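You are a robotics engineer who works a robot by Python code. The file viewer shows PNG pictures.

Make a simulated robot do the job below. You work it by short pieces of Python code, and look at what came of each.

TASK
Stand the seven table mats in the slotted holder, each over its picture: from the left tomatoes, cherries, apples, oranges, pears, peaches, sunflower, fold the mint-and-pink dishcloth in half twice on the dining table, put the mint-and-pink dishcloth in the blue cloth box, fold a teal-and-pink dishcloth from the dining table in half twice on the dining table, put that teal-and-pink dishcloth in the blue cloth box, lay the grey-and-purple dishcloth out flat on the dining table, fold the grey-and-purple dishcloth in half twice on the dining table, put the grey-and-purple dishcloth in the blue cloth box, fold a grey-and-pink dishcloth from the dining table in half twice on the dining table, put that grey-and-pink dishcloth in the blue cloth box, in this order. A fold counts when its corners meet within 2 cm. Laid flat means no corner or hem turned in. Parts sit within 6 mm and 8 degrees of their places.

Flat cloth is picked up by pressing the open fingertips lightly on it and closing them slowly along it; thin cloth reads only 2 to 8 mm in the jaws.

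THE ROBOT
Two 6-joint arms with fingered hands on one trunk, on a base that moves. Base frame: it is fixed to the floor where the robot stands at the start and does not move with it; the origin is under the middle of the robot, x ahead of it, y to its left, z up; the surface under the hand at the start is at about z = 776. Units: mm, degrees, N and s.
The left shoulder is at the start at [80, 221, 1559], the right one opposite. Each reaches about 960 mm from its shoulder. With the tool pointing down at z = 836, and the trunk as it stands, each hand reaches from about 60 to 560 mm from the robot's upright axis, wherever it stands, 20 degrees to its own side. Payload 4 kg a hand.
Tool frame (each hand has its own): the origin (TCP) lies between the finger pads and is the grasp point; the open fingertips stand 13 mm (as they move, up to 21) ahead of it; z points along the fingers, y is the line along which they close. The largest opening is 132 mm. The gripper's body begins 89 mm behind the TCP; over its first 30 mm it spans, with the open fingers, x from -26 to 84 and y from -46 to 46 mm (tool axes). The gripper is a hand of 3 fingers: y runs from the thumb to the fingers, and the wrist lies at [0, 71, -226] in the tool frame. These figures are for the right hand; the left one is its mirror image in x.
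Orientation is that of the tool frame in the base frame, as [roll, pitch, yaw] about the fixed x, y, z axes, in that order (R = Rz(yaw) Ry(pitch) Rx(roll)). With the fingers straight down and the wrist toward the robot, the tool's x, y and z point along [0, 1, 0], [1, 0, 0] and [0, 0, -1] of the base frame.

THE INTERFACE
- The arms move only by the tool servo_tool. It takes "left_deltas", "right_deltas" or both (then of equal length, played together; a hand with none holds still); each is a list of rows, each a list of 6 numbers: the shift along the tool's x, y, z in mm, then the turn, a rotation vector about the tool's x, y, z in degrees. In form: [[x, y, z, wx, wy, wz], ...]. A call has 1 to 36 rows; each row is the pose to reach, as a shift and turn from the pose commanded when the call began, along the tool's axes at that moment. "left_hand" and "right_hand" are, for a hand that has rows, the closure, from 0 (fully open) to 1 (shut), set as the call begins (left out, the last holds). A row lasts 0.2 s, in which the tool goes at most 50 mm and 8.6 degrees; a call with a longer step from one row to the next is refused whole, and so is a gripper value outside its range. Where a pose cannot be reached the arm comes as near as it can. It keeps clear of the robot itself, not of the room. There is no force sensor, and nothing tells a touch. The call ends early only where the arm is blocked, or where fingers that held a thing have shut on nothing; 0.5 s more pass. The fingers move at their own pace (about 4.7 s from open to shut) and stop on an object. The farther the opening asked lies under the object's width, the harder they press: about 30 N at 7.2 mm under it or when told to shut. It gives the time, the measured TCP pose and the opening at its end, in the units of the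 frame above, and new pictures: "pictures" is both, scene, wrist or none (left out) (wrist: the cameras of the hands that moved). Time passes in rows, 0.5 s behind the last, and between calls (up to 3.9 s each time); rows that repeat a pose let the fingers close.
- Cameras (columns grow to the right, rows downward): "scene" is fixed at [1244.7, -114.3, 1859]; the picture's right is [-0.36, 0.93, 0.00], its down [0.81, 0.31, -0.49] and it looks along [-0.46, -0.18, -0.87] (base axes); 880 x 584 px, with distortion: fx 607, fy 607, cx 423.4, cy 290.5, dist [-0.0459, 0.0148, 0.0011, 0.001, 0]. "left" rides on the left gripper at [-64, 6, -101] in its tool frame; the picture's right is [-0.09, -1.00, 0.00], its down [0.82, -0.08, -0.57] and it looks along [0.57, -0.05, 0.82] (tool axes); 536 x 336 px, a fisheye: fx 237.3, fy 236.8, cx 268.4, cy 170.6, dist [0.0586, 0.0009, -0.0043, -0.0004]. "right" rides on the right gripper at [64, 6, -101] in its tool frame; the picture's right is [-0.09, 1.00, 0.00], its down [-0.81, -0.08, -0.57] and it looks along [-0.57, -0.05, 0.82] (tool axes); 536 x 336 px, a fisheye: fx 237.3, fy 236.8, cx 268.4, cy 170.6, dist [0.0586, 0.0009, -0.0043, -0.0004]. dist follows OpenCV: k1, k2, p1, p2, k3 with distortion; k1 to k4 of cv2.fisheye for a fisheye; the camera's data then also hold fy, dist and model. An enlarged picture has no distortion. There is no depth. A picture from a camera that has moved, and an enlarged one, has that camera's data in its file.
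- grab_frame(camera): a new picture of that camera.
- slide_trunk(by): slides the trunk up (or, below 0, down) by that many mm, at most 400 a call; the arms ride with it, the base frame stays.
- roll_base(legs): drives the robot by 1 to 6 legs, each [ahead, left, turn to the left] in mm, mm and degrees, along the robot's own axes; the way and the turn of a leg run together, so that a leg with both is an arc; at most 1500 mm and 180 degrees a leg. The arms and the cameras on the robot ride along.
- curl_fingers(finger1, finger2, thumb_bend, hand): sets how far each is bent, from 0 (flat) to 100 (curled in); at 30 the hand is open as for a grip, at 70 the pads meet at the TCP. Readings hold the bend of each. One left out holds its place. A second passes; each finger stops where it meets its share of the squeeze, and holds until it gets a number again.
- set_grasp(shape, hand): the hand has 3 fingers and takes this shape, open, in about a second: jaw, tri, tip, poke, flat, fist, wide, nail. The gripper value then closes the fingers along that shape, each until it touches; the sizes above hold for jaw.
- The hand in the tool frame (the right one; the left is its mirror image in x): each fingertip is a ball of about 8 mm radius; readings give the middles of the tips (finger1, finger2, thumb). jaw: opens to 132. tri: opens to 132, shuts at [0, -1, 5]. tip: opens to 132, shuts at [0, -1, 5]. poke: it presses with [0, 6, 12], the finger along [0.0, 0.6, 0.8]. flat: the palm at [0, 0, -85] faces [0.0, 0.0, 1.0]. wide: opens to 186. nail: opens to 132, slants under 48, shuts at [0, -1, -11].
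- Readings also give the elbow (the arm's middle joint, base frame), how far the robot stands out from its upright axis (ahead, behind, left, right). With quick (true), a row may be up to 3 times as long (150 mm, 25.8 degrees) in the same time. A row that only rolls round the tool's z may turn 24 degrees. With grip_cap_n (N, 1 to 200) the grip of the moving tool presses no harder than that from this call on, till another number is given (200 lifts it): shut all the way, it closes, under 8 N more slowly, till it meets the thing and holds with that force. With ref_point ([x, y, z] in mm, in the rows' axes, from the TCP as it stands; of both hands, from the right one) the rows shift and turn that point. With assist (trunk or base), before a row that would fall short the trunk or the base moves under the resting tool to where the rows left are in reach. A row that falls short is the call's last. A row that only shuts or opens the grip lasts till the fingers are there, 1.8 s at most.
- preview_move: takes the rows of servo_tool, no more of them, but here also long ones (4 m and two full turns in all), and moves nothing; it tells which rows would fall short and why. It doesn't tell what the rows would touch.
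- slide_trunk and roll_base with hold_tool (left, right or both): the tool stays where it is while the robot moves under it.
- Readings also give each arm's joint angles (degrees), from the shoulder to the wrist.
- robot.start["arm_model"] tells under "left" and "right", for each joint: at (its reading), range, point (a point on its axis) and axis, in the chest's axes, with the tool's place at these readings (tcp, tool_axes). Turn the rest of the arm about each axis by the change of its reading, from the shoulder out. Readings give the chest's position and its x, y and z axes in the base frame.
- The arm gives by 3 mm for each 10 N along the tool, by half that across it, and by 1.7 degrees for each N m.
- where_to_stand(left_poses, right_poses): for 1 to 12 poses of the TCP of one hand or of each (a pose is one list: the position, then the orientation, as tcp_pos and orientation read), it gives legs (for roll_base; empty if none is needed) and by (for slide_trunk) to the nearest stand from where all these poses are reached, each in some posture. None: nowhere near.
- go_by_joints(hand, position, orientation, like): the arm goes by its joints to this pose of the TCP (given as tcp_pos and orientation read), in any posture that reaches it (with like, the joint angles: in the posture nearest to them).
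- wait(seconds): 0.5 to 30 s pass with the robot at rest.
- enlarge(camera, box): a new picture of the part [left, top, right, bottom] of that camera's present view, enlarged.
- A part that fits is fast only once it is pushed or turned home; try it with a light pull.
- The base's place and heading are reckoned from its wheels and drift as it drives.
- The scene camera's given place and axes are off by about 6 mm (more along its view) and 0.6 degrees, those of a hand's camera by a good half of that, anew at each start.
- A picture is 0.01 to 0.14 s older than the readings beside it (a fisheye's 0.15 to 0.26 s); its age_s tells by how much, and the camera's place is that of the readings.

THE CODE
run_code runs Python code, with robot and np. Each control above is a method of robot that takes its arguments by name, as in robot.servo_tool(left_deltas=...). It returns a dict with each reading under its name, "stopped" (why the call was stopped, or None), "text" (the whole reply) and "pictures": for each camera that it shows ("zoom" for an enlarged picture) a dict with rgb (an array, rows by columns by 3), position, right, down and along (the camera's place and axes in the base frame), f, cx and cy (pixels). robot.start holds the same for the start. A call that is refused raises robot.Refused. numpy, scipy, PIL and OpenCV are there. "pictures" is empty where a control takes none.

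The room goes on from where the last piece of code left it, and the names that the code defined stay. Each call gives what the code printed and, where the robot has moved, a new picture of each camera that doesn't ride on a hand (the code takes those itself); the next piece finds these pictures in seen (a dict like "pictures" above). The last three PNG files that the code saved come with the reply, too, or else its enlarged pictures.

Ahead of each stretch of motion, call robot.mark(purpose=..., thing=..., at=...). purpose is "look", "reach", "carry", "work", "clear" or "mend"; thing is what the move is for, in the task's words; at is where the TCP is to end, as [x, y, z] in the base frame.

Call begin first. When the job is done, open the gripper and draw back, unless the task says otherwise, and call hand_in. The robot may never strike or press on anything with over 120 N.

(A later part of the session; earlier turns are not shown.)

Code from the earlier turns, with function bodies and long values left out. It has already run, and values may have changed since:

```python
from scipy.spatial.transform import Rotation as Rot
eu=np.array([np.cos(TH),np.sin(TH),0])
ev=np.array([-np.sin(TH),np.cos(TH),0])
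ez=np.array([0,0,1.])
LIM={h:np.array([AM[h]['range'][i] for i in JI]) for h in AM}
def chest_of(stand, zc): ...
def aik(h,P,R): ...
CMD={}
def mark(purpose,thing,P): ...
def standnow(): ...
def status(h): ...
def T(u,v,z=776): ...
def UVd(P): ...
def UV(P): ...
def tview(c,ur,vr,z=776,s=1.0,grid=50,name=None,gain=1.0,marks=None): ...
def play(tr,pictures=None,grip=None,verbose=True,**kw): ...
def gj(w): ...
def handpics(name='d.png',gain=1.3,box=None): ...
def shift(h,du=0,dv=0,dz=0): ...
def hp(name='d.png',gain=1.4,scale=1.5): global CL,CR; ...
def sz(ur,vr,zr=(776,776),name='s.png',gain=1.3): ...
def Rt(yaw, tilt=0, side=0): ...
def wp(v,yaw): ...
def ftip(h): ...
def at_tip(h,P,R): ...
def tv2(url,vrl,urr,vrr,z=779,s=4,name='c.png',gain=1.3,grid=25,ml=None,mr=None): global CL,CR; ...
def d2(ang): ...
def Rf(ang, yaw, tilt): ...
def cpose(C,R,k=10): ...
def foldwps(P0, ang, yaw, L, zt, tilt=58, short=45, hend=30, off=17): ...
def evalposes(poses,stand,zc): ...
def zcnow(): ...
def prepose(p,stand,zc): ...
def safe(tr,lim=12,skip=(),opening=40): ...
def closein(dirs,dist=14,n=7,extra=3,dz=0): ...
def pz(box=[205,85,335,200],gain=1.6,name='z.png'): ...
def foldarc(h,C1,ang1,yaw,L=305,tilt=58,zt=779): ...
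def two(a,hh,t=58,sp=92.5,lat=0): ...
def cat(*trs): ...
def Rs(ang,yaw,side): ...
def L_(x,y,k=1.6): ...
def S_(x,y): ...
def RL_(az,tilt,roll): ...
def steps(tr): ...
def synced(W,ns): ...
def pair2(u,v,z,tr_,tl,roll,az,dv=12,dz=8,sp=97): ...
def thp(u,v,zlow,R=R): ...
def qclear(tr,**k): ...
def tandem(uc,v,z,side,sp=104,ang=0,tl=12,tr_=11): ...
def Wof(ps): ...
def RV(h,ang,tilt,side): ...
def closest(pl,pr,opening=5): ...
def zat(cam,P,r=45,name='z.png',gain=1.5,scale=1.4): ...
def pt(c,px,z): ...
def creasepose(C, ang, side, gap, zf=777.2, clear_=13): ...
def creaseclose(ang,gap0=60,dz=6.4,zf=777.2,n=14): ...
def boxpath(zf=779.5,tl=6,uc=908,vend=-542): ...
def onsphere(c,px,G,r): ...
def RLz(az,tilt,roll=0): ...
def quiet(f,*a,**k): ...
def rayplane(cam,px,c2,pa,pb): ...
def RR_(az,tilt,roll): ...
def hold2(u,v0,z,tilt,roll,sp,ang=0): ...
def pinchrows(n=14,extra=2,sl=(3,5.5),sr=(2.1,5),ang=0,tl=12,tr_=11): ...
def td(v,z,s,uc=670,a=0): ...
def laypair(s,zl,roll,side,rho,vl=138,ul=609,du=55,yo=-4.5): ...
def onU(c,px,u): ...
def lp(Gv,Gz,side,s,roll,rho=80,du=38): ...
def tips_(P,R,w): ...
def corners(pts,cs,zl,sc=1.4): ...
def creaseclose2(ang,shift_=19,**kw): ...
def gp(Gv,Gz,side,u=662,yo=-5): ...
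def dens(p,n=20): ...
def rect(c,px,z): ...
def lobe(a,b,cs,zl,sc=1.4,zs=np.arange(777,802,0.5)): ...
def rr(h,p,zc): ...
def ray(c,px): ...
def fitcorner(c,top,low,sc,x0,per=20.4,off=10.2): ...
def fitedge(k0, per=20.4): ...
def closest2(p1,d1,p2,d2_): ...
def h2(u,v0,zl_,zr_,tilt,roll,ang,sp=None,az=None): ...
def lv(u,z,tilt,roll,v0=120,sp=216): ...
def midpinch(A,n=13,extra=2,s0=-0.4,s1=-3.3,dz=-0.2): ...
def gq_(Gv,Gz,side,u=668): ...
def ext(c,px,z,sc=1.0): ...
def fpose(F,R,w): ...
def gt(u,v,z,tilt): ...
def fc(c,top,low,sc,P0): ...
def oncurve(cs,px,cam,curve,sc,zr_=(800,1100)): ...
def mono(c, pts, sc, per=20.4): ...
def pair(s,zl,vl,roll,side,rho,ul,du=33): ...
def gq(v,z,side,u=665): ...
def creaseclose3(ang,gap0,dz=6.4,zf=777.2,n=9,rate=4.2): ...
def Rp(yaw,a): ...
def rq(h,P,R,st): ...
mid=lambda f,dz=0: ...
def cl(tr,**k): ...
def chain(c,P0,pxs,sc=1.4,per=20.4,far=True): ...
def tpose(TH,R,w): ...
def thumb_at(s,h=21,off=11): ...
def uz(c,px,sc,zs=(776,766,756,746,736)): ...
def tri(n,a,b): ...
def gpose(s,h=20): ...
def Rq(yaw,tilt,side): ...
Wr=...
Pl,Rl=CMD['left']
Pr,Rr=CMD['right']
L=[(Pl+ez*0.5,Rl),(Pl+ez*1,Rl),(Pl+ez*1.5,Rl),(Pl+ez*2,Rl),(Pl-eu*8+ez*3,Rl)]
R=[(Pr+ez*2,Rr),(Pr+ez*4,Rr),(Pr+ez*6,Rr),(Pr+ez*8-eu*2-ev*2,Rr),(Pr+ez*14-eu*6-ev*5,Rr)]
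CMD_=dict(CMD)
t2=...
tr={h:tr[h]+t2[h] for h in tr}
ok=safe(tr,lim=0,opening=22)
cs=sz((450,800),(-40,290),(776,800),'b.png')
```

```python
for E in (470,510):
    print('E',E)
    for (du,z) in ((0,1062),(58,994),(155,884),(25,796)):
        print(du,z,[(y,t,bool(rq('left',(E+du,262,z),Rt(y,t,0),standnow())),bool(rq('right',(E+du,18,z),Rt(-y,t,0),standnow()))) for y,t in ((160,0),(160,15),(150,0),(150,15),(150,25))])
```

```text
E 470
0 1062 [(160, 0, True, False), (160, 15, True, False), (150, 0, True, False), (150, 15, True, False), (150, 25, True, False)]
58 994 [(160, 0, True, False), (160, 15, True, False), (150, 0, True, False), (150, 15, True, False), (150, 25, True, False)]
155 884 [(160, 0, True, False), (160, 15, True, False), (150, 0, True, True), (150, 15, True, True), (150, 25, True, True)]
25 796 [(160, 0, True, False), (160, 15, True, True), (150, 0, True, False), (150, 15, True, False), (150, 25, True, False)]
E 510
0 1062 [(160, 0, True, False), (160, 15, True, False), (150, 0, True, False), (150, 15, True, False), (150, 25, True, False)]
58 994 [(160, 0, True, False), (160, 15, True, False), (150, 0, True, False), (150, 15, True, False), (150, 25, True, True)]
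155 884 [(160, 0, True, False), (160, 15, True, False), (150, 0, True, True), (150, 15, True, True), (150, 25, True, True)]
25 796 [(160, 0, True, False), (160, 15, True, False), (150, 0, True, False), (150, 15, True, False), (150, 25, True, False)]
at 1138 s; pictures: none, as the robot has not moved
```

```python
print(LIM['right'].tolist())
def q6(h,P,R):
    c,Rc=chest_of(standnow(),zcnow()); s=aik(h,Rc.T@(T(*P)-c),Rc.T@R)
    if not s: return None
    q=s[1] if s[1][4]<0 else s[0]; return np.round(q[4:]).astype(int).tolist()
for P in [(500,5,790),(500,18,1062),(560,18,994),(650,18,884),(530,18,796)]:
    print(P,'R',[(y,q6('right',P,Rt(-y,10,0))) for y in (130,140,150,160)],' side15',[(y,q6('right',P,Rt(-y,10,15))) for y in (140,150,160)])
for P in [(500,250,790),(500,262,1062),(560,262,994),(650,262,884),(530,262,796)]:
    print(P,'L',[(y,q6('left',P,Rt(y,10,0))) for y in (130,140,150,160)])
```

```text
[[-107.0, 107.0], [-66.0, 124.0], [2.0, 147.0], [-164.0, 164.0], [-115.0, 115.0], [-172.0, 172.0]]
(500, 5, 790) R [(130, [-55, 141]), (140, [-51, 155]), (150, [-48, 170]), (160, [-48, -174])]  side15 [(140, [-48, 139]), (150, [-44, 154]), (160, [-42, 171])]
(500, 18, 1062) R [(130, [-99, 157]), (140, [-96, 165]), (150, [-95, 173]), (160, [-94, -179])]  side15 [(140, [-88, 167]), (150, [-87, 176]), (160, [-88, -175])]
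(560, 18, 994) R [(130, [-85, 151]), (140, [-82, 160]), (150, [-80, 170]), (160, [-80, -180])]  side15 [(140, [-76, 159]), (150, [-74, 170]), (160, [-73, -179])]
(650, 18, 884) R [(130, [-64, 140]), (140, [-61, 152]), (150, [-58, 165]), (160, [-57, 178])]  side15 [(140, [-58, 144]), (150, [-54, 157]), (160, [-53, 171])]
(530, 18, 796) R [(130, [-55, 141]), (140, [-51, 155]), (150, [-49, 170]), (160, [-49, -174])]  side15 [(140, [-48, 140]), (150, [-44, 155]), (160, [-42, 172])]
(500, 250, 790) L [(130, [-66, 117]), (140, [-60, 127]), (150, [-54, 139]), (160, [-50, 153])]
(500, 262, 1062) L [(130, [-104, 141]), (140, [-100, 148]), (150, [-97, 156]), (160, [-95, 164])]
(560, 262, 994) L [(130, [-91, 133]), (140, [-87, 142]), (150, [-83, 151]), (160, [-80, 161])]
(650, 262, 884) L [(130, [-71, 120]), (140, [-66, 131]), (150, [-61, 142]), (160, [-58, 154])]
(530, 262, 796) L [(130, [-67, 115]), (140, [-61, 126]), (150, [-55, 137]), (160, [-51, 151])]
at 1138 s; pictures: none, as the robot has not moved
```

```python
def earpose(h,C,ang,gap=45,d=39,zt=777.6,a=2.3,yaw=145,up=0):
    s=1 if h=='left' else -1
    R=Rp(ang+s*yaw,a); y=UVd(R[:,1]); y[2]=0; y/=np.linalg.norm(y)
    x=np.array([-abs(np.sin(np.radians(yaw))),-s*abs(np.cos(np.radians(yaw))),0]); x=Rot.from_rotvec([0,0,np.radians(ang)]).as_matrix()@x
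    TH=np.array([C[0],C[1],zt+9+up])-d*y+4*x
    return (T(*TH)-R@np.array([0,-gap/2-0.5,4]),R)
CLc=(487,270.5); CRc=(480.5,-16); ang=-1.3
pl=earpose('left',CLc,ang); pr=earpose('right',CRc,ang)
print(UV(pl[0]),tips_(*pl,28)); print(UV(pr[0]),tips_(*pr,28))
W={'left':[(T(480,252,850),Rf(0,95,26)),earpose('left',CLc,ang,up=22)],'right':[(T(484,-8,842),Rt(-148,4,14)),earpose('right',CRc,ang,up=22)]}
tr=synced(W,[8,7]); ok=safe(tr,lim=8,opening=28); print(ok,len(tr['left']))
if ok:
    mark('reach','grey-and-purple dishcloth',pr[0]); play(tr,grip={'left':gj(28),'right':gj(28)})
    zl=zat('left',T(495,262,778),r=70,name='a.png',gain=1.2); zr=zat('right',T(490,-8,778),r=70,name='b.png',gain=1.2)
    tview(zl,(460,560),(210,310),779,5,grid=10,name='a.png',gain=1.2,marks=[t[:2] for t in tips_(*pl,28)]); tview(zr,(450,550),(-50,50),779,5,grid=10,name='b.png',gain=1.2,marks=[t[:2] for t in tips_(*pr,28)])
```

```text
[497.4 257.9 789.7] [array([472.8, 261.1, 783.8]), array([487. , 280.5, 783.8]), array([516.1, 244.2, 786.6])]
[491.5  -3.9 789.7] [array([480. , -25.9, 783.8]), array([466.7,  -6. , 783.8]), array([510.7,   9. , 786.6])]
clear: {'col left': 40, 'mats left': 37, 'table left': 54, 'col right': 52, 'table right': 54}
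True 18
left at [497.3 257.6 812.1] err [-0.1 -0.2  0.4] ang [0.2 0.2 0.3] w 29.8 t 1142.3
right at [490.9  -5.4 812. ] err [-0.6 -1.5  0.3] ang [ 0.2 -0.2  0.2] w 27.8 t 1142.3
at 1142 s; pictures: scene, a.png, b.png
```

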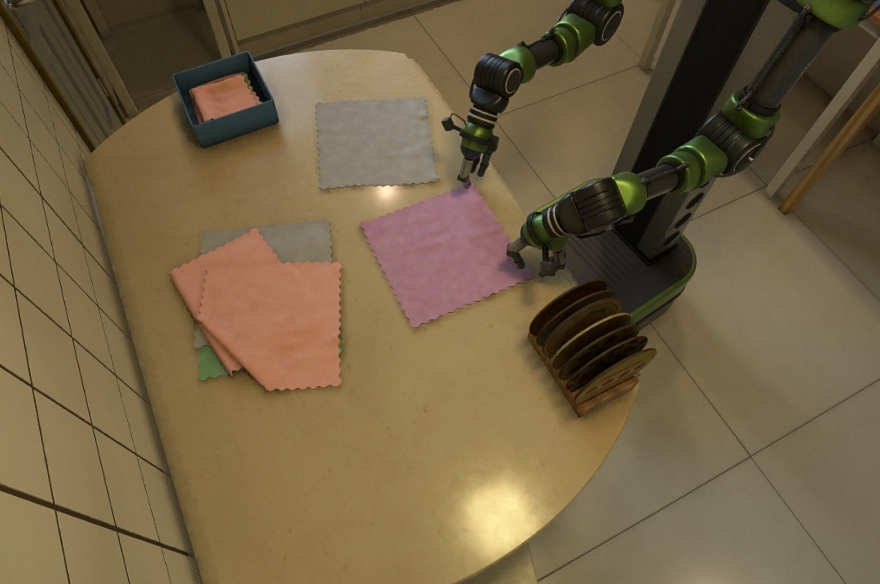

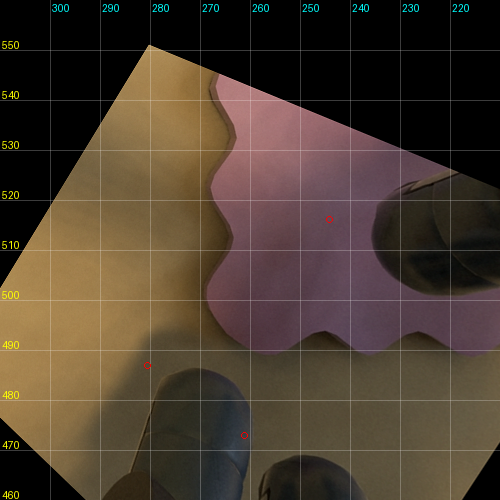

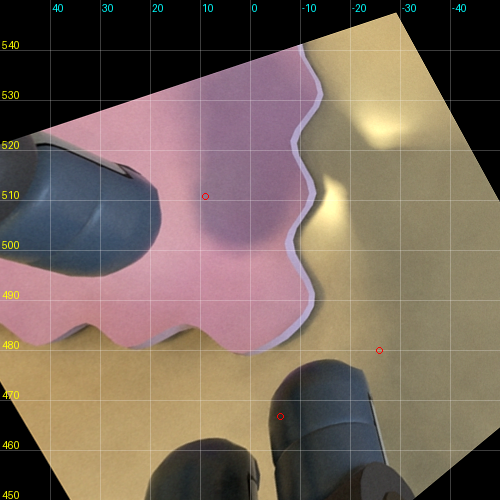

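```python
CLc=(489,268.5); CRc=(479.7,-13); 
pl=earpose('left',CLc,ang,d=41,gap=46,zt=777.2); pr=earpose('right',CRc,ang,d=41,zt=777.3); pr=(pr[0]+ev*1.0,pr[1])
play({'left':[(pl[0]+ez*8,pl[1]),(pl[0]+ez*2,pl[1]),pl],'right':[(pr[0]+ez*8,pr[1]),(pr[0]+ez*2,pr[1]),pr]}); status('left'); status('right')
zl=zat('left',pl[0],r=70,name='a.png',gain=1.4); zr=zat('right',pr[0],r=70,name='b.png',gain=1.2)
```

```text
left at [500.4 255.  791. ] err [-0.2 -0.   1.7] ang [0.2 0.1 0.3] w 30.0 t 1143.2
right at [492.2   0.6 791.3] err [-0.1 -0.7  1.9] ang [ 0.3 -0.1  0.1] w 28.3 t 1143.2
left tips [[-12.0, 21.6, 5.0], [11.8, 22.3, 4.7], [0.3, -24.0, 4.3]] low z [777.  777.4 778.8] bend [62.0, 62.0, 61.0]
right tips [[12.0, 21.7, 5.4], [-12.0, 21.7, 5.2], [-0.2, -23.1, 4.3]] low z [776.9 777.1 779.1] bend [62.0, 62.0, 61.0]
at 1143 s; pictures: scene, a.png, b.png
```

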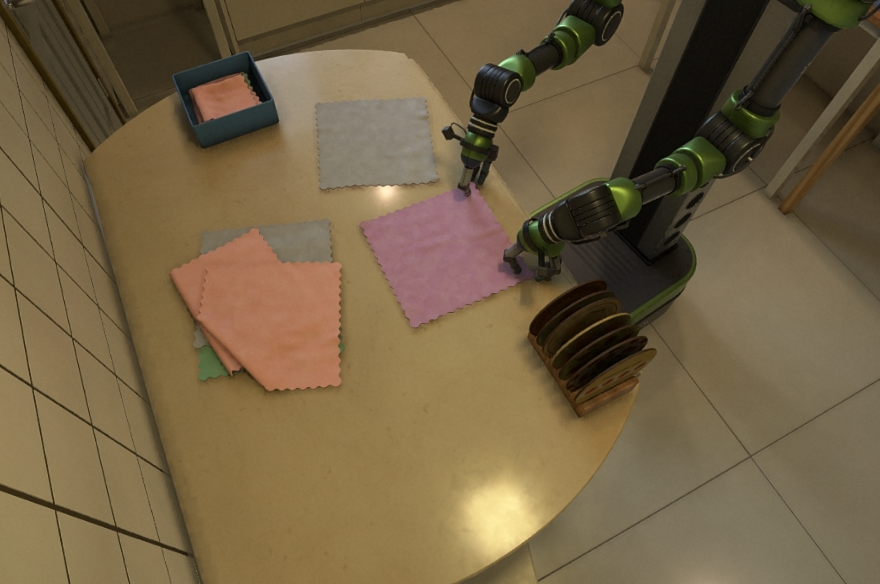

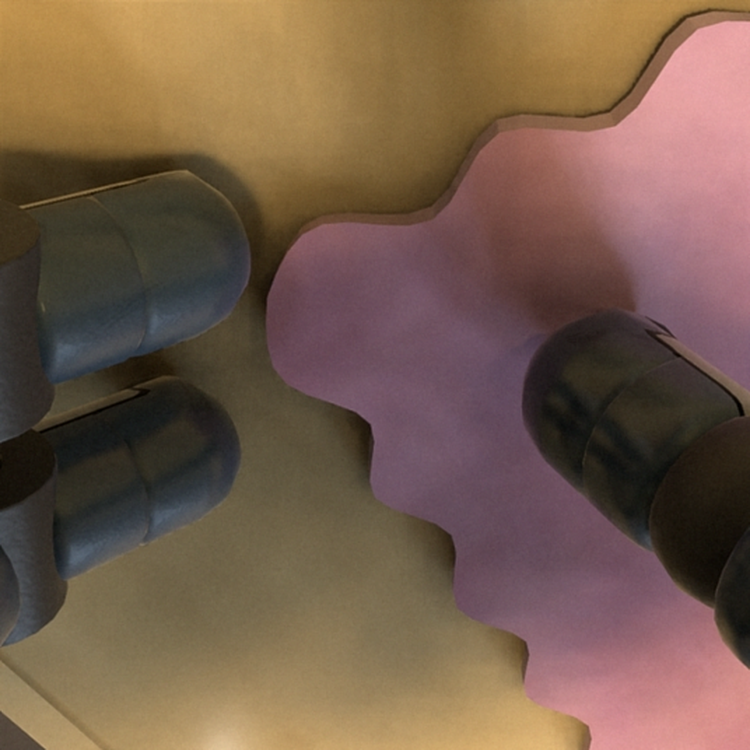

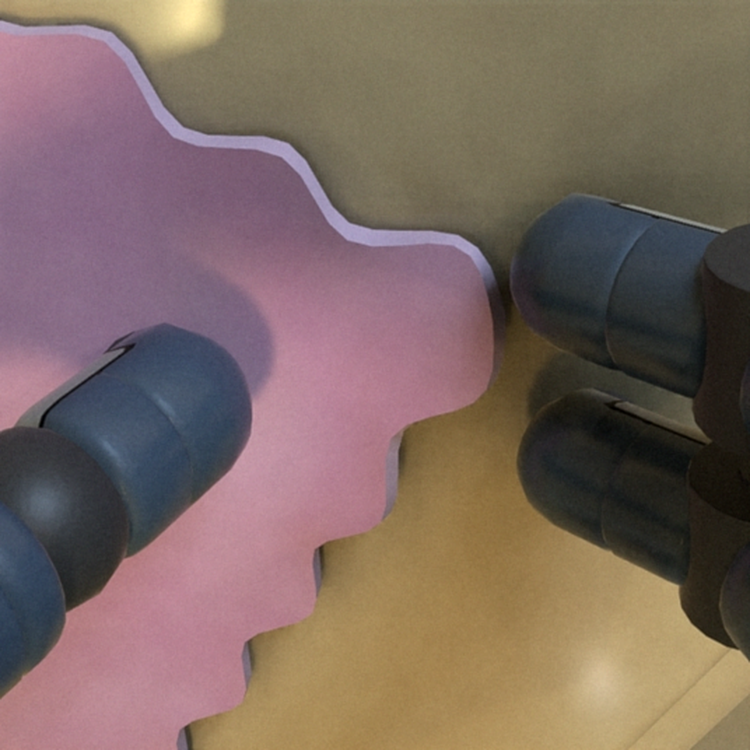

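```python
def earclose(h,w0,n=10,rate=4.2,a1=0.5):
    P0,R0=CMD[h]; TH=P0+R0@np.array([0,-w0/2-9,4]); rows=[]
    for i in range(n):
        w=max(0,w0-rate*(i+1)); a=(a1-2.3)*(1-w/w0)**2
        R=R0@Rot.from_rotvec([np.radians(a),0,0]).as_matrix()
        rows.append((TH-R@np.array([0,-w/2-9,4]),R))
    return rows
play({'left':earclose('left',30),'right':earclose('right',28.3)},grip={'left':1,'right':1},grip_cap_n=7); status('left'); status('right')
zl=zat('left',CMD['left'][0],r=60,name='a.png',gain=1.4); zr=zat('right',CMD['right'][0],r=60,name='b.png',gain=1.2)
```

```text
left at [513.  245.1 792.1] err [ 0.2 -0.9  2. ] ang [0.5 0.1 0.1] w 0.0 t 1145.6
right at [504.1   8.8 792. ] err [-0.1 -0.4  1.8] ang [ 0.2 -0.2  0. ] w 0.0 t 1145.6
left tips [[-12.1, 1.8, 6.2], [12.5, 4.4, 5.1], [0.4, -4.3, 3.6]] low z [777.8 778.9 779.6] bend [72.0, 71.0, 70.0]
right tips [[11.4, 4.0, 4.9], [-12.2, 2.8, 4.7], [0.0, -5.6, 4.1]] low z [779.  779.3 779. ] bend [71.0, 72.0, 70.0]
at 1146 s; pictures: scene, a.png, b.png
```

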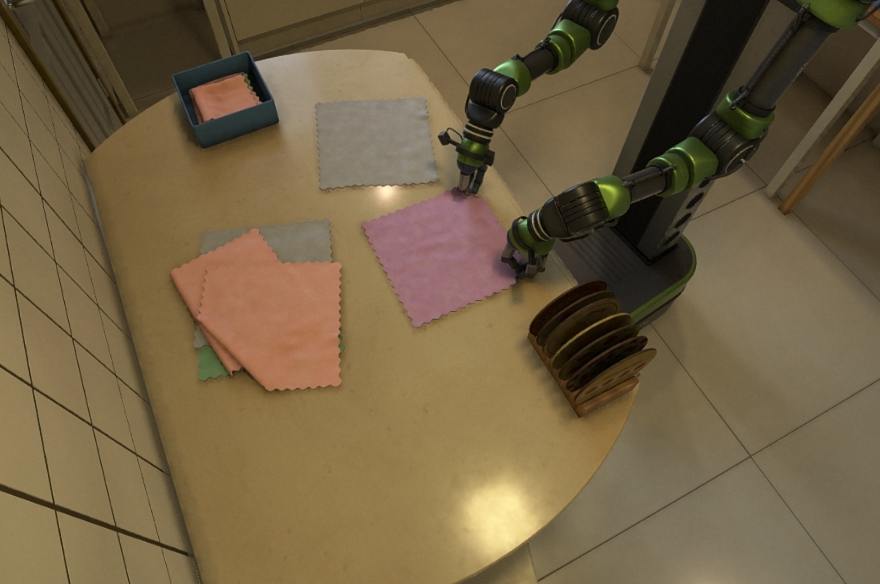

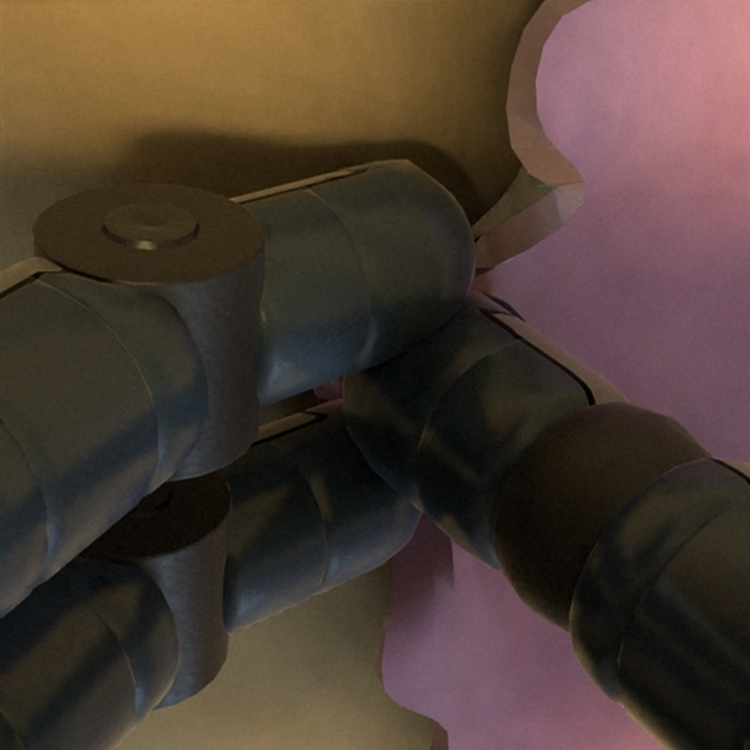

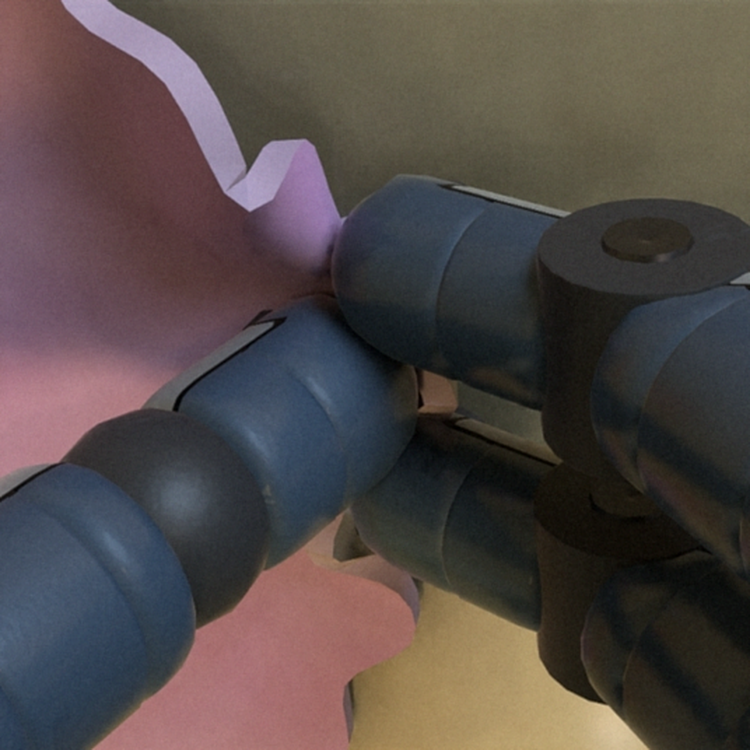

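```python
mark('work','grey-and-purple dishcloth',T(500,18,1060))
play({h:[(CMD[h][0]+ez*7,CMD[h][1]),(CMD[h][0]+ez*16,CMD[h][1])] for h in ('left','right')},grip_cap_n=10); status('left'); status('right')
zl=zat('left',CMD['left'][0],r=70,name='a.png',gain=1.4); zr=zat('right',CMD['right'][0],r=70,name='b.png',gain=1.2)
cs=sz((460,560),(-30,280),(776,800),'c.png')
```

```text
left at [512.7 246.4 806.7] err [-0.1  0.3  0.6] ang [0.3 0.1 0.1] w 0.0 t 1146.8
right at [503.5   8.2 806.7] err [-0.7 -0.9  0.5] ang [ 0.  -0.2  0.1] w 0.0 t 1146.8
left tips [[-12.1, 1.8, 6.2], [11.3, 3.2, 4.5], [0.2, -3.2, 3.9]] low z [792.5 794.2 793.8] bend [72.0, 72.0, 70.0]
right tips [[12.5, 3.0, 4.4], [-11.4, 2.1, 4.7], [0.0, -3.1, 4.0]] low z [794.2 794.  793.7] bend [72.0, 72.0, 70.0]
at 1147 s; pictures: scene, a.png, b.png, c.png
```

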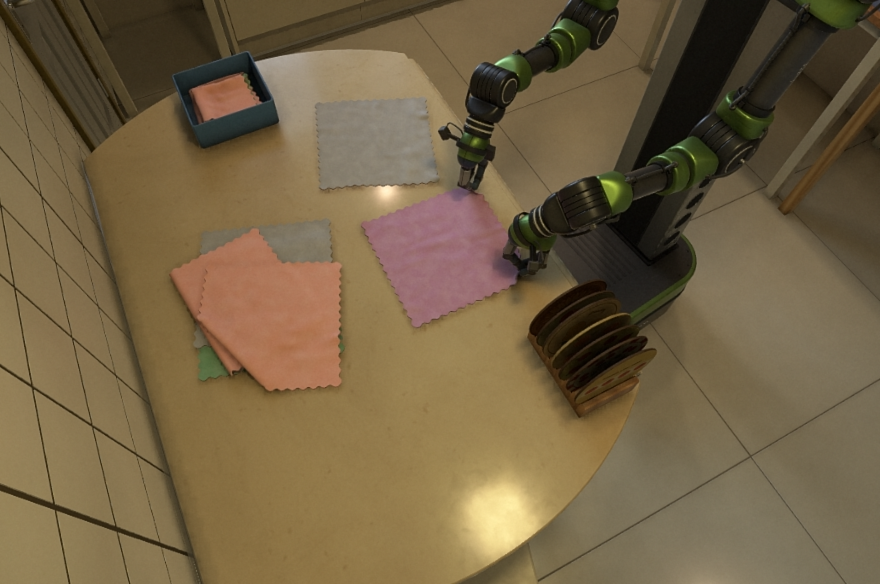

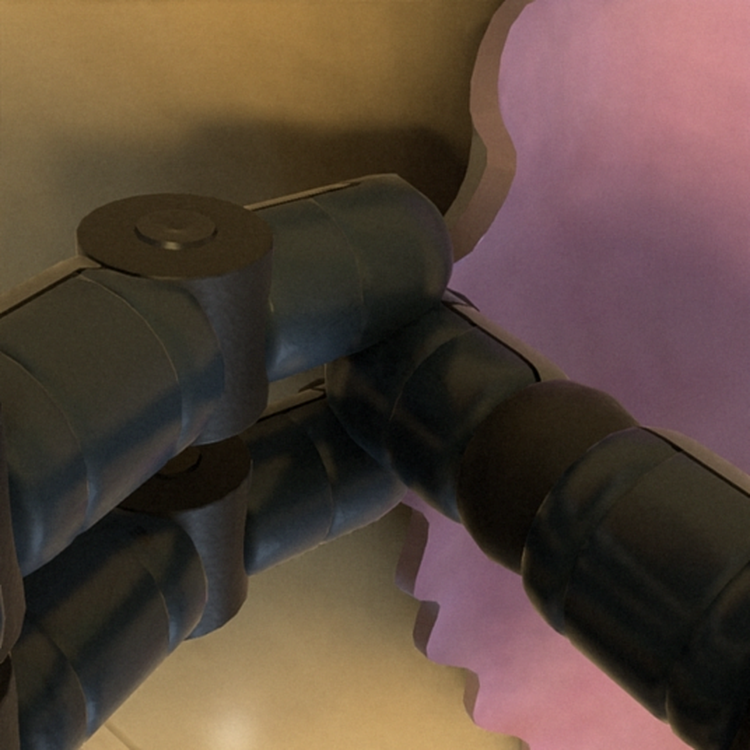

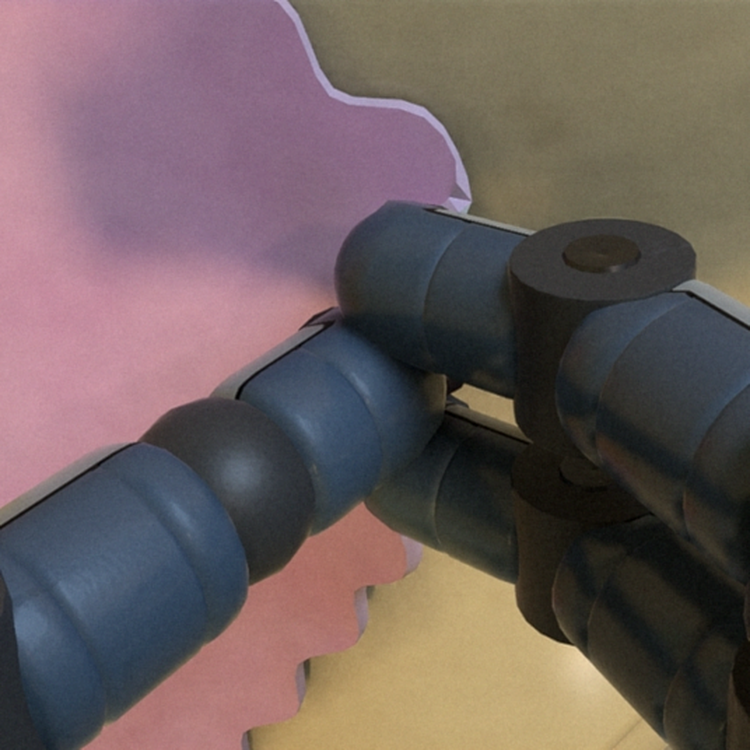

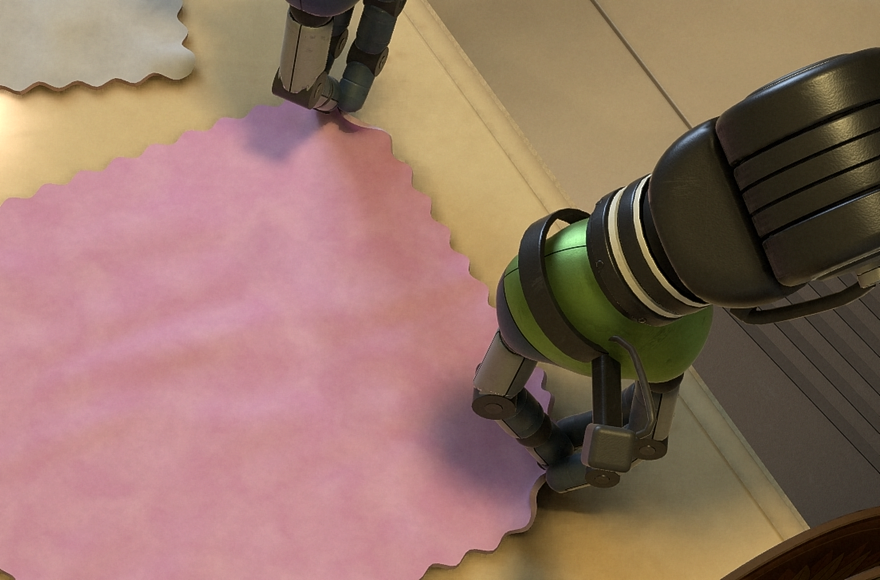

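```python
cs=sz((490,520),(-5,25),(780,800),'a.png',gain=1.8)
cs=sz((495,525),(235,265),(780,800),'b.png',gain=1.8)
z=zat('left',T(503,8,790),r=25,name='c.png',gain=1.4)
```

```text
at 1147 s; pictures: a.png, b.png, c.png
```

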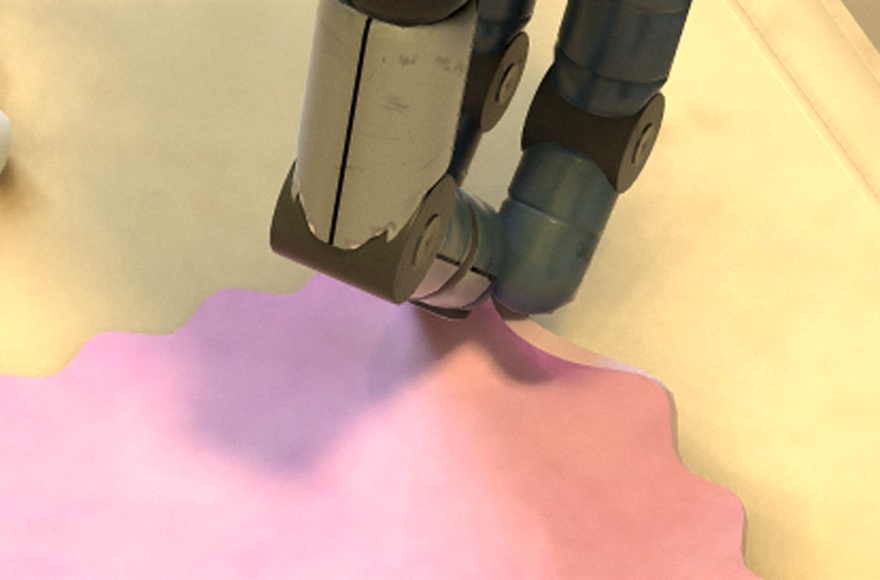

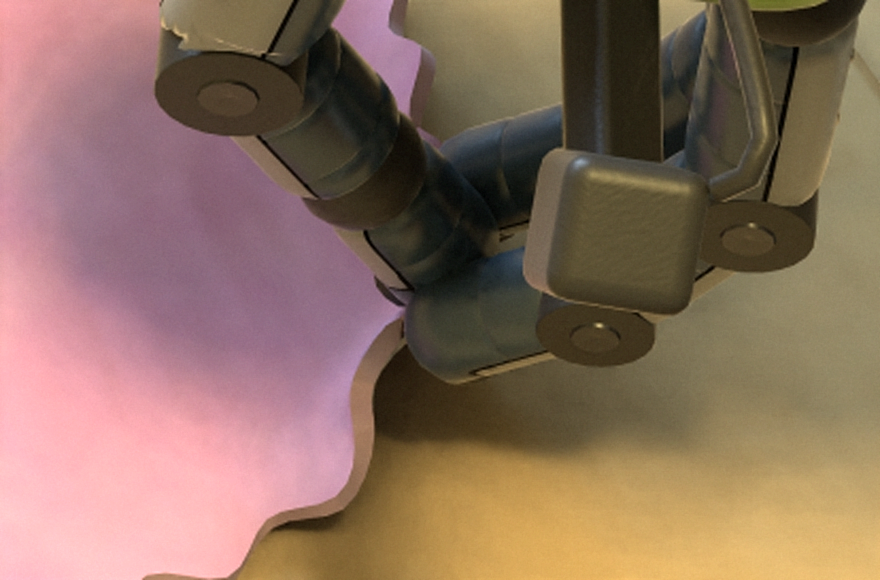

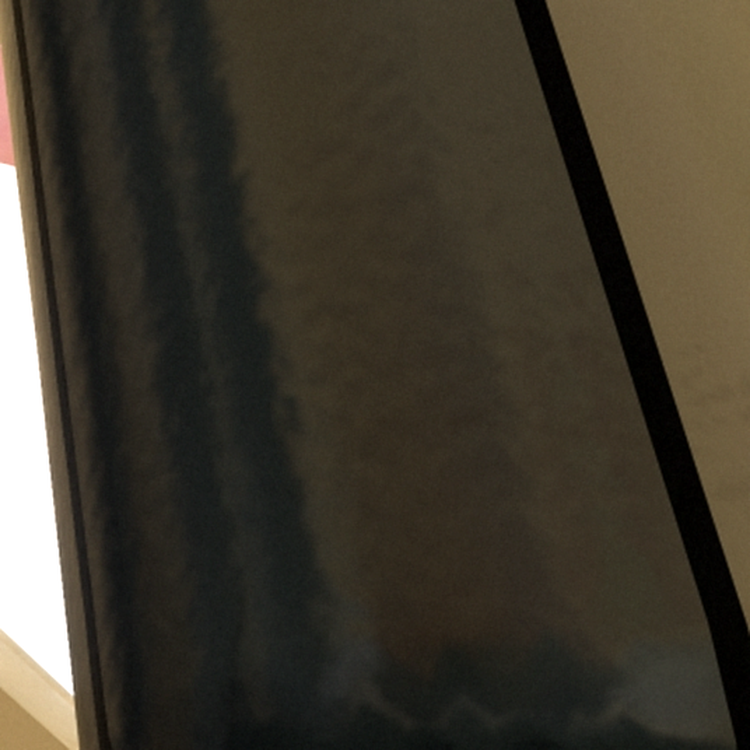

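```python
def dn2(u,v0,z,tilt=0,yl=144,yr=-140,sp=238,ang=0):
    C=T(u,v0,z); b=d2(ang+90)
    return (C+b*sp/2,Rt(ang+yl,tilt,0)),(C-b*sp/2,Rt(ang+yr,tilt,0))
E=490
ps=[dn2(522,132,890,4,yr=-143,ang=-1),dn2(510,138,990,10),dn2(E,140,1064,14)]
tr=synced(Wof(ps),[3,3,4]); ok=safe(tr,lim=8,opening=10); print(ok)
sh=E-600
f2=[pair(25,878,163,18,3,82,644+sh),pair(55,885,182,45,8,77,652+sh),pair(78,868,176,60,10,74,648+sh),pair(88,838,152,65,10,72,637+sh),pair(96,813,130,66,10,71,628+sh)]
print(safe(Wof(f2),lim=0,opening=10))
if ok: play(tr)
```

```text
clear: {'mats left': 53}
True
clear: {'table left': 10, 'table right': 45, 'arms': 33}
True
left at [ 489.4  259.  1064.5] err [-0.6  0.   0.5] ang [-0.1  0.2  0.2] w 0.0 t 1149.3
right at [ 488.8   20.  1064.4] err [-1.2 -1.   0.4] ang [-0.1  0.1 -0.2] w 0.0 t 1149.3
at 1149 s; pictures: scene
```

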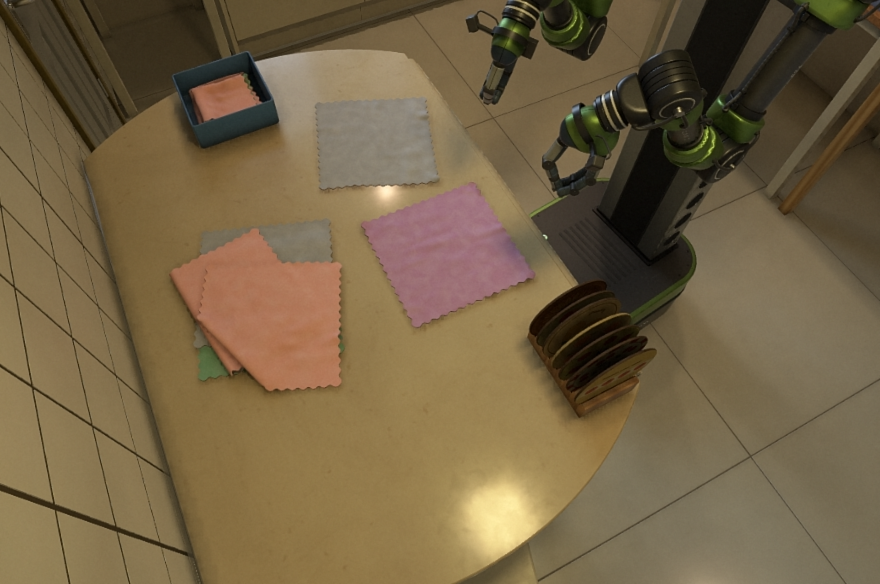

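```python
hp('a.png')
cs=sz((440,560),(-20,300),(780,1070),'b.png')
```

```text
at 1151 s; pictures: a.png, b.png
```

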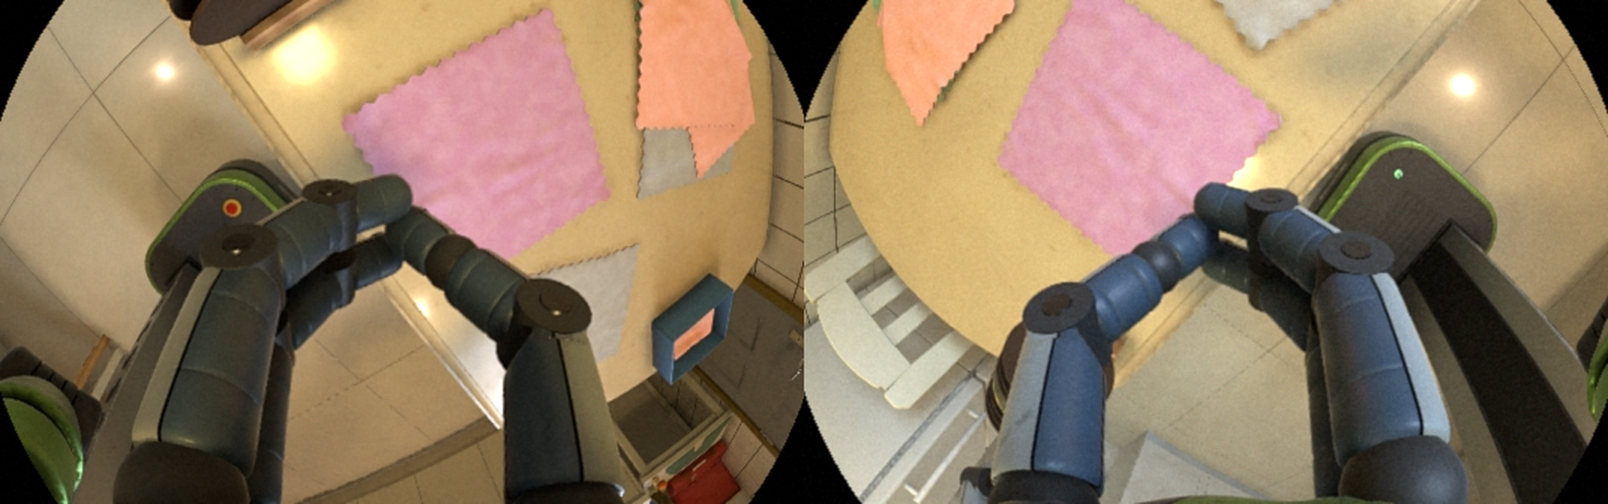

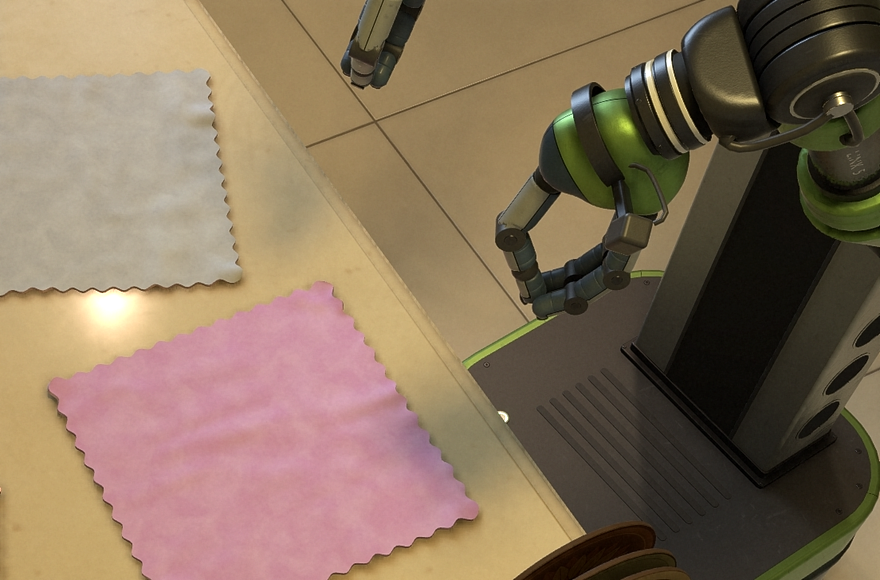

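```python
cs=sz((450,800),(-40,290),(776,790),'b.png'); tview(cs,(430,830),(-60,320),778,2.2,name='c.png',gain=1.3)
Pp=T(503,92,791); Rpl=Rp(90-1.3,-0.8)
W={'left':[(T(500,150,900),Rt(108,4,0)),(Pp+ez*25,Rpl),(Pp+ez*3,Rpl),(Pp,Rpl)],'right':[(T(460,-30,960),RR_(5,40,-20)),(T(445,-55,900),RR_(12,60,0)),(T(445,-57,892),RR_(12,62,0)),(T(445,-58,890),RR_(12,63,0))]}
tr=synced(W,[6,4,1,1]); ok=safe(tr,lim=8,opening=32); print(ok,len(tr['left']))
tt={'left':[(T(505,62,935),Rt(90,10,0))],'right':[(T(495,42,850),RR_(5,68,0))]}; print(safe(tt))
```

```text
clear: {'table left': 36, 'col right': 5}
False 15
clear: {'arms': 43}
True
at 1153 s; pictures: b.png, c.png
```

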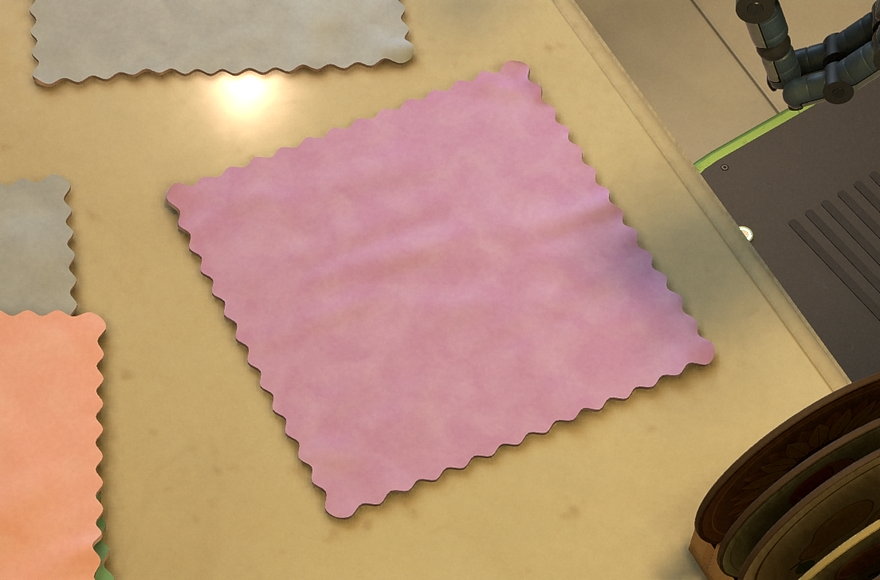

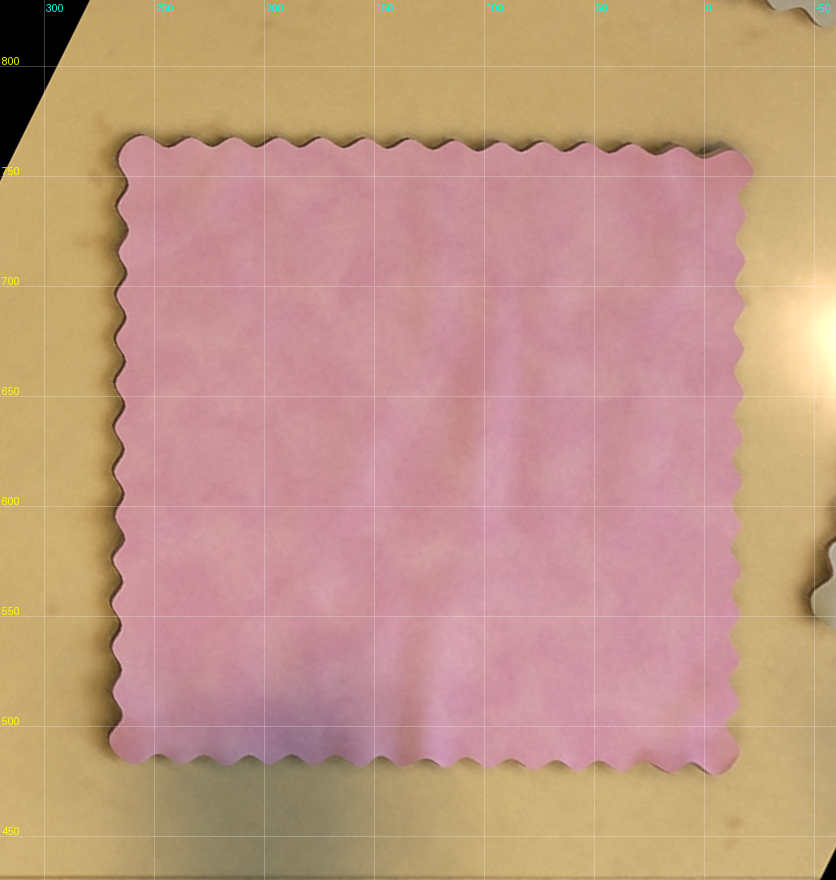

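```python
W={'left':[(T(500,160,900),Rt(108,4,0)),(Pp+ez*25,Rpl),(Pp+ez*3,Rpl),(Pp,Rpl)],'right':[(T(500,-45,985),Rt(-105,34,0)),(T(462,-60,905),RR_(12,60,0)),(T(458,-60,895),RR_(12,62,0)),(T(456,-60,890),RR_(12,63,0))]}
tr=synced(W,[6,4,1,1]); ok=safe(tr,lim=8,opening=32); print(ok,len(tr['left']))
if ok:
    mark('reach','grey-and-purple dishcloth',Pp); play(tr,grip={'left':gj(33),'right':gj(30)}); status('left')
    hp('a.png')
```

```text
clear: {'table left': 36, 'col right': 5}
False 16
at 1153 s; pictures: none, as the robot has not moved
```

```python
print([round(cl({h:[tr[h][i]] for h in tr})['col right']) for i in range(len(tr['left']))])
for P,az in (((456,-60,890),12),((456,-10,890),5),((480,-40,890),12),((480,-40,890),20),((460,-20,890),-5),((470,-70,890),30)):
    print(P,az,round(cl({'left':[(Pp,Rpl)],'right':[(T(*P),RR_(az,63,0))]})['col right']),round(cl({'left':[(Pp,Rpl)],'right':[(T(*P),RR_(az,63,0))]})['arms']))
```

```text
[150, 141, 128, 114, 99, 83, 67, 51, 36, 26, 19, 13, 9, 6, 6, 6]
(456, -60, 890) 12 6 80
(456, -10, 890) 5 59 36
(480, -40, 890) 12 20 53
(480, -40, 890) 20 10 57
(460, -20, 890) -5 76 36
(470, -70, 890) 30 3 94
at 1153 s; pictures: none, as the robot has not moved
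```

```python
W={'left':[(T(500,170,900),Rt(108,4,0)),(Pp+ez*25,Rpl),(Pp+ez*3,Rpl),(Pp,Rpl)],'right':[(T(480,-20,985),Rt(-108,34,0)),(T(452,-26,905),RR_(0,60,0)),(T(450,-26,895),RR_(0,62,0)),(T(448,-26,890),RR_(0,63,0))]}
tr=synced(W,[6,4,1,1]); ok=safe(tr,lim=8,opening=32); print(ok,len(tr['left']))
if ok:
    mark('reach','grey-and-purple dishcloth',Pp); play(tr,grip={'left':gj(33),'right':gj(30)}); status('left')
    hp('a.png')
```

```text
clear: {'table left': 36, 'col right': 43, 'arms': 51}
True 14
left at [502.5  91.6 792.5] err [-0.5 -0.4  1.5] ang [ 0.1 -0.2 -0. ] w 31.9 t 1157.4
right at [447.2 -26.2 890.1] err [-0.8 -0.2  0.1] ang [ 0.  -0.1  0. ] w 31.2 t 1157.4
left tips [[-11.6, 24.2, 4.0], [11.9, 24.4, 5.0], [1.3, -24.3, 4.6]] low z [780.8 779.8 778.6] bend [60.0, 60.0, 61.0]
at 1157 s; pictures: scene, a.png
```

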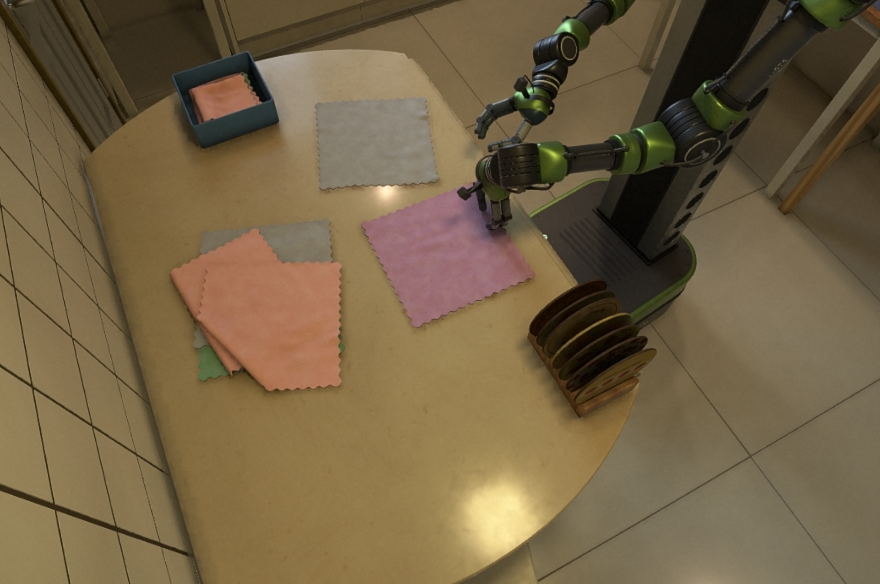

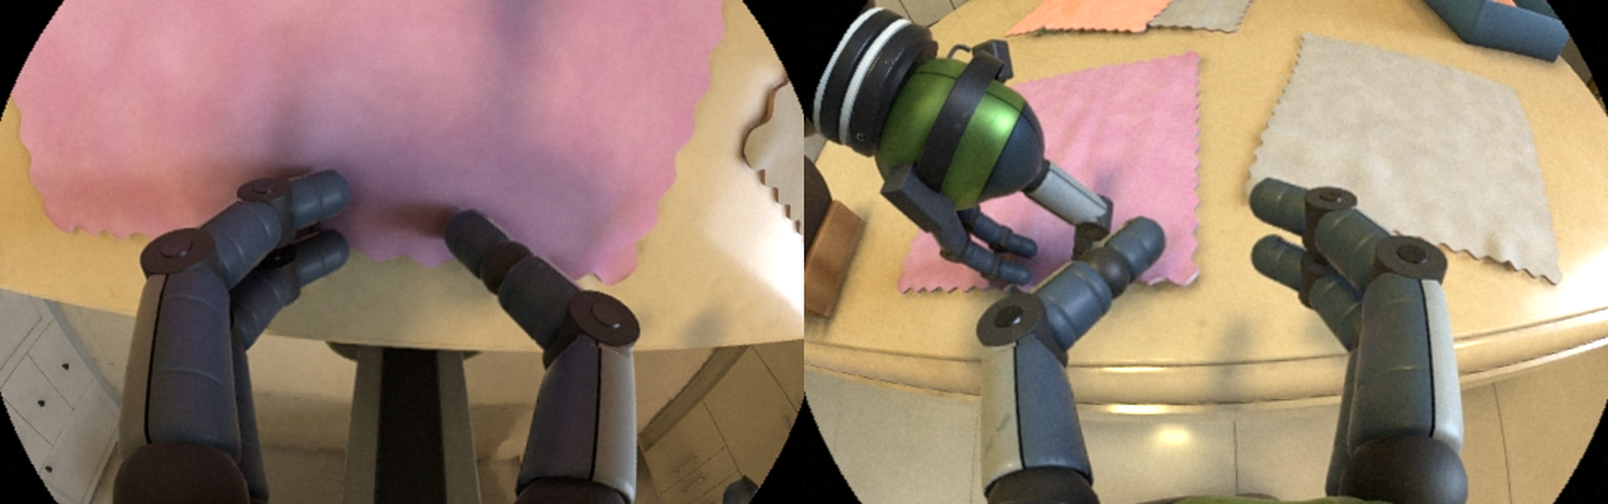

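```python
n=9
rows=[(Pp-ez*0.4,Rp(88.7,-0.1+(-2.6)*min(1,(i+1)/n)**1.5)) for i in range(n+2)]
play({'left':rows},grip={'left':1},grip_cap_n=7); status('left')
zl=zat('left',Pp,r=70,name='a.png',gain=1.5); zr=zat('right',Pp,r=50,name='b.png',gain=1.3)
```

```text
left at [502.8  91.2 793.2] err [-0.2 -0.8  2.6] ang [ 0.2 -0.3 -0. ] w 0.0 t 1159.8
left tips [[-12.6, 7.2, 5.6], [12.0, 7.1, 6.5], [-1.3, -7.2, 4.9]] low z [780. 779. 779.] bend [70.0, 70.0, 70.0]
at 1160 s; pictures: scene, a.png, b.png
```

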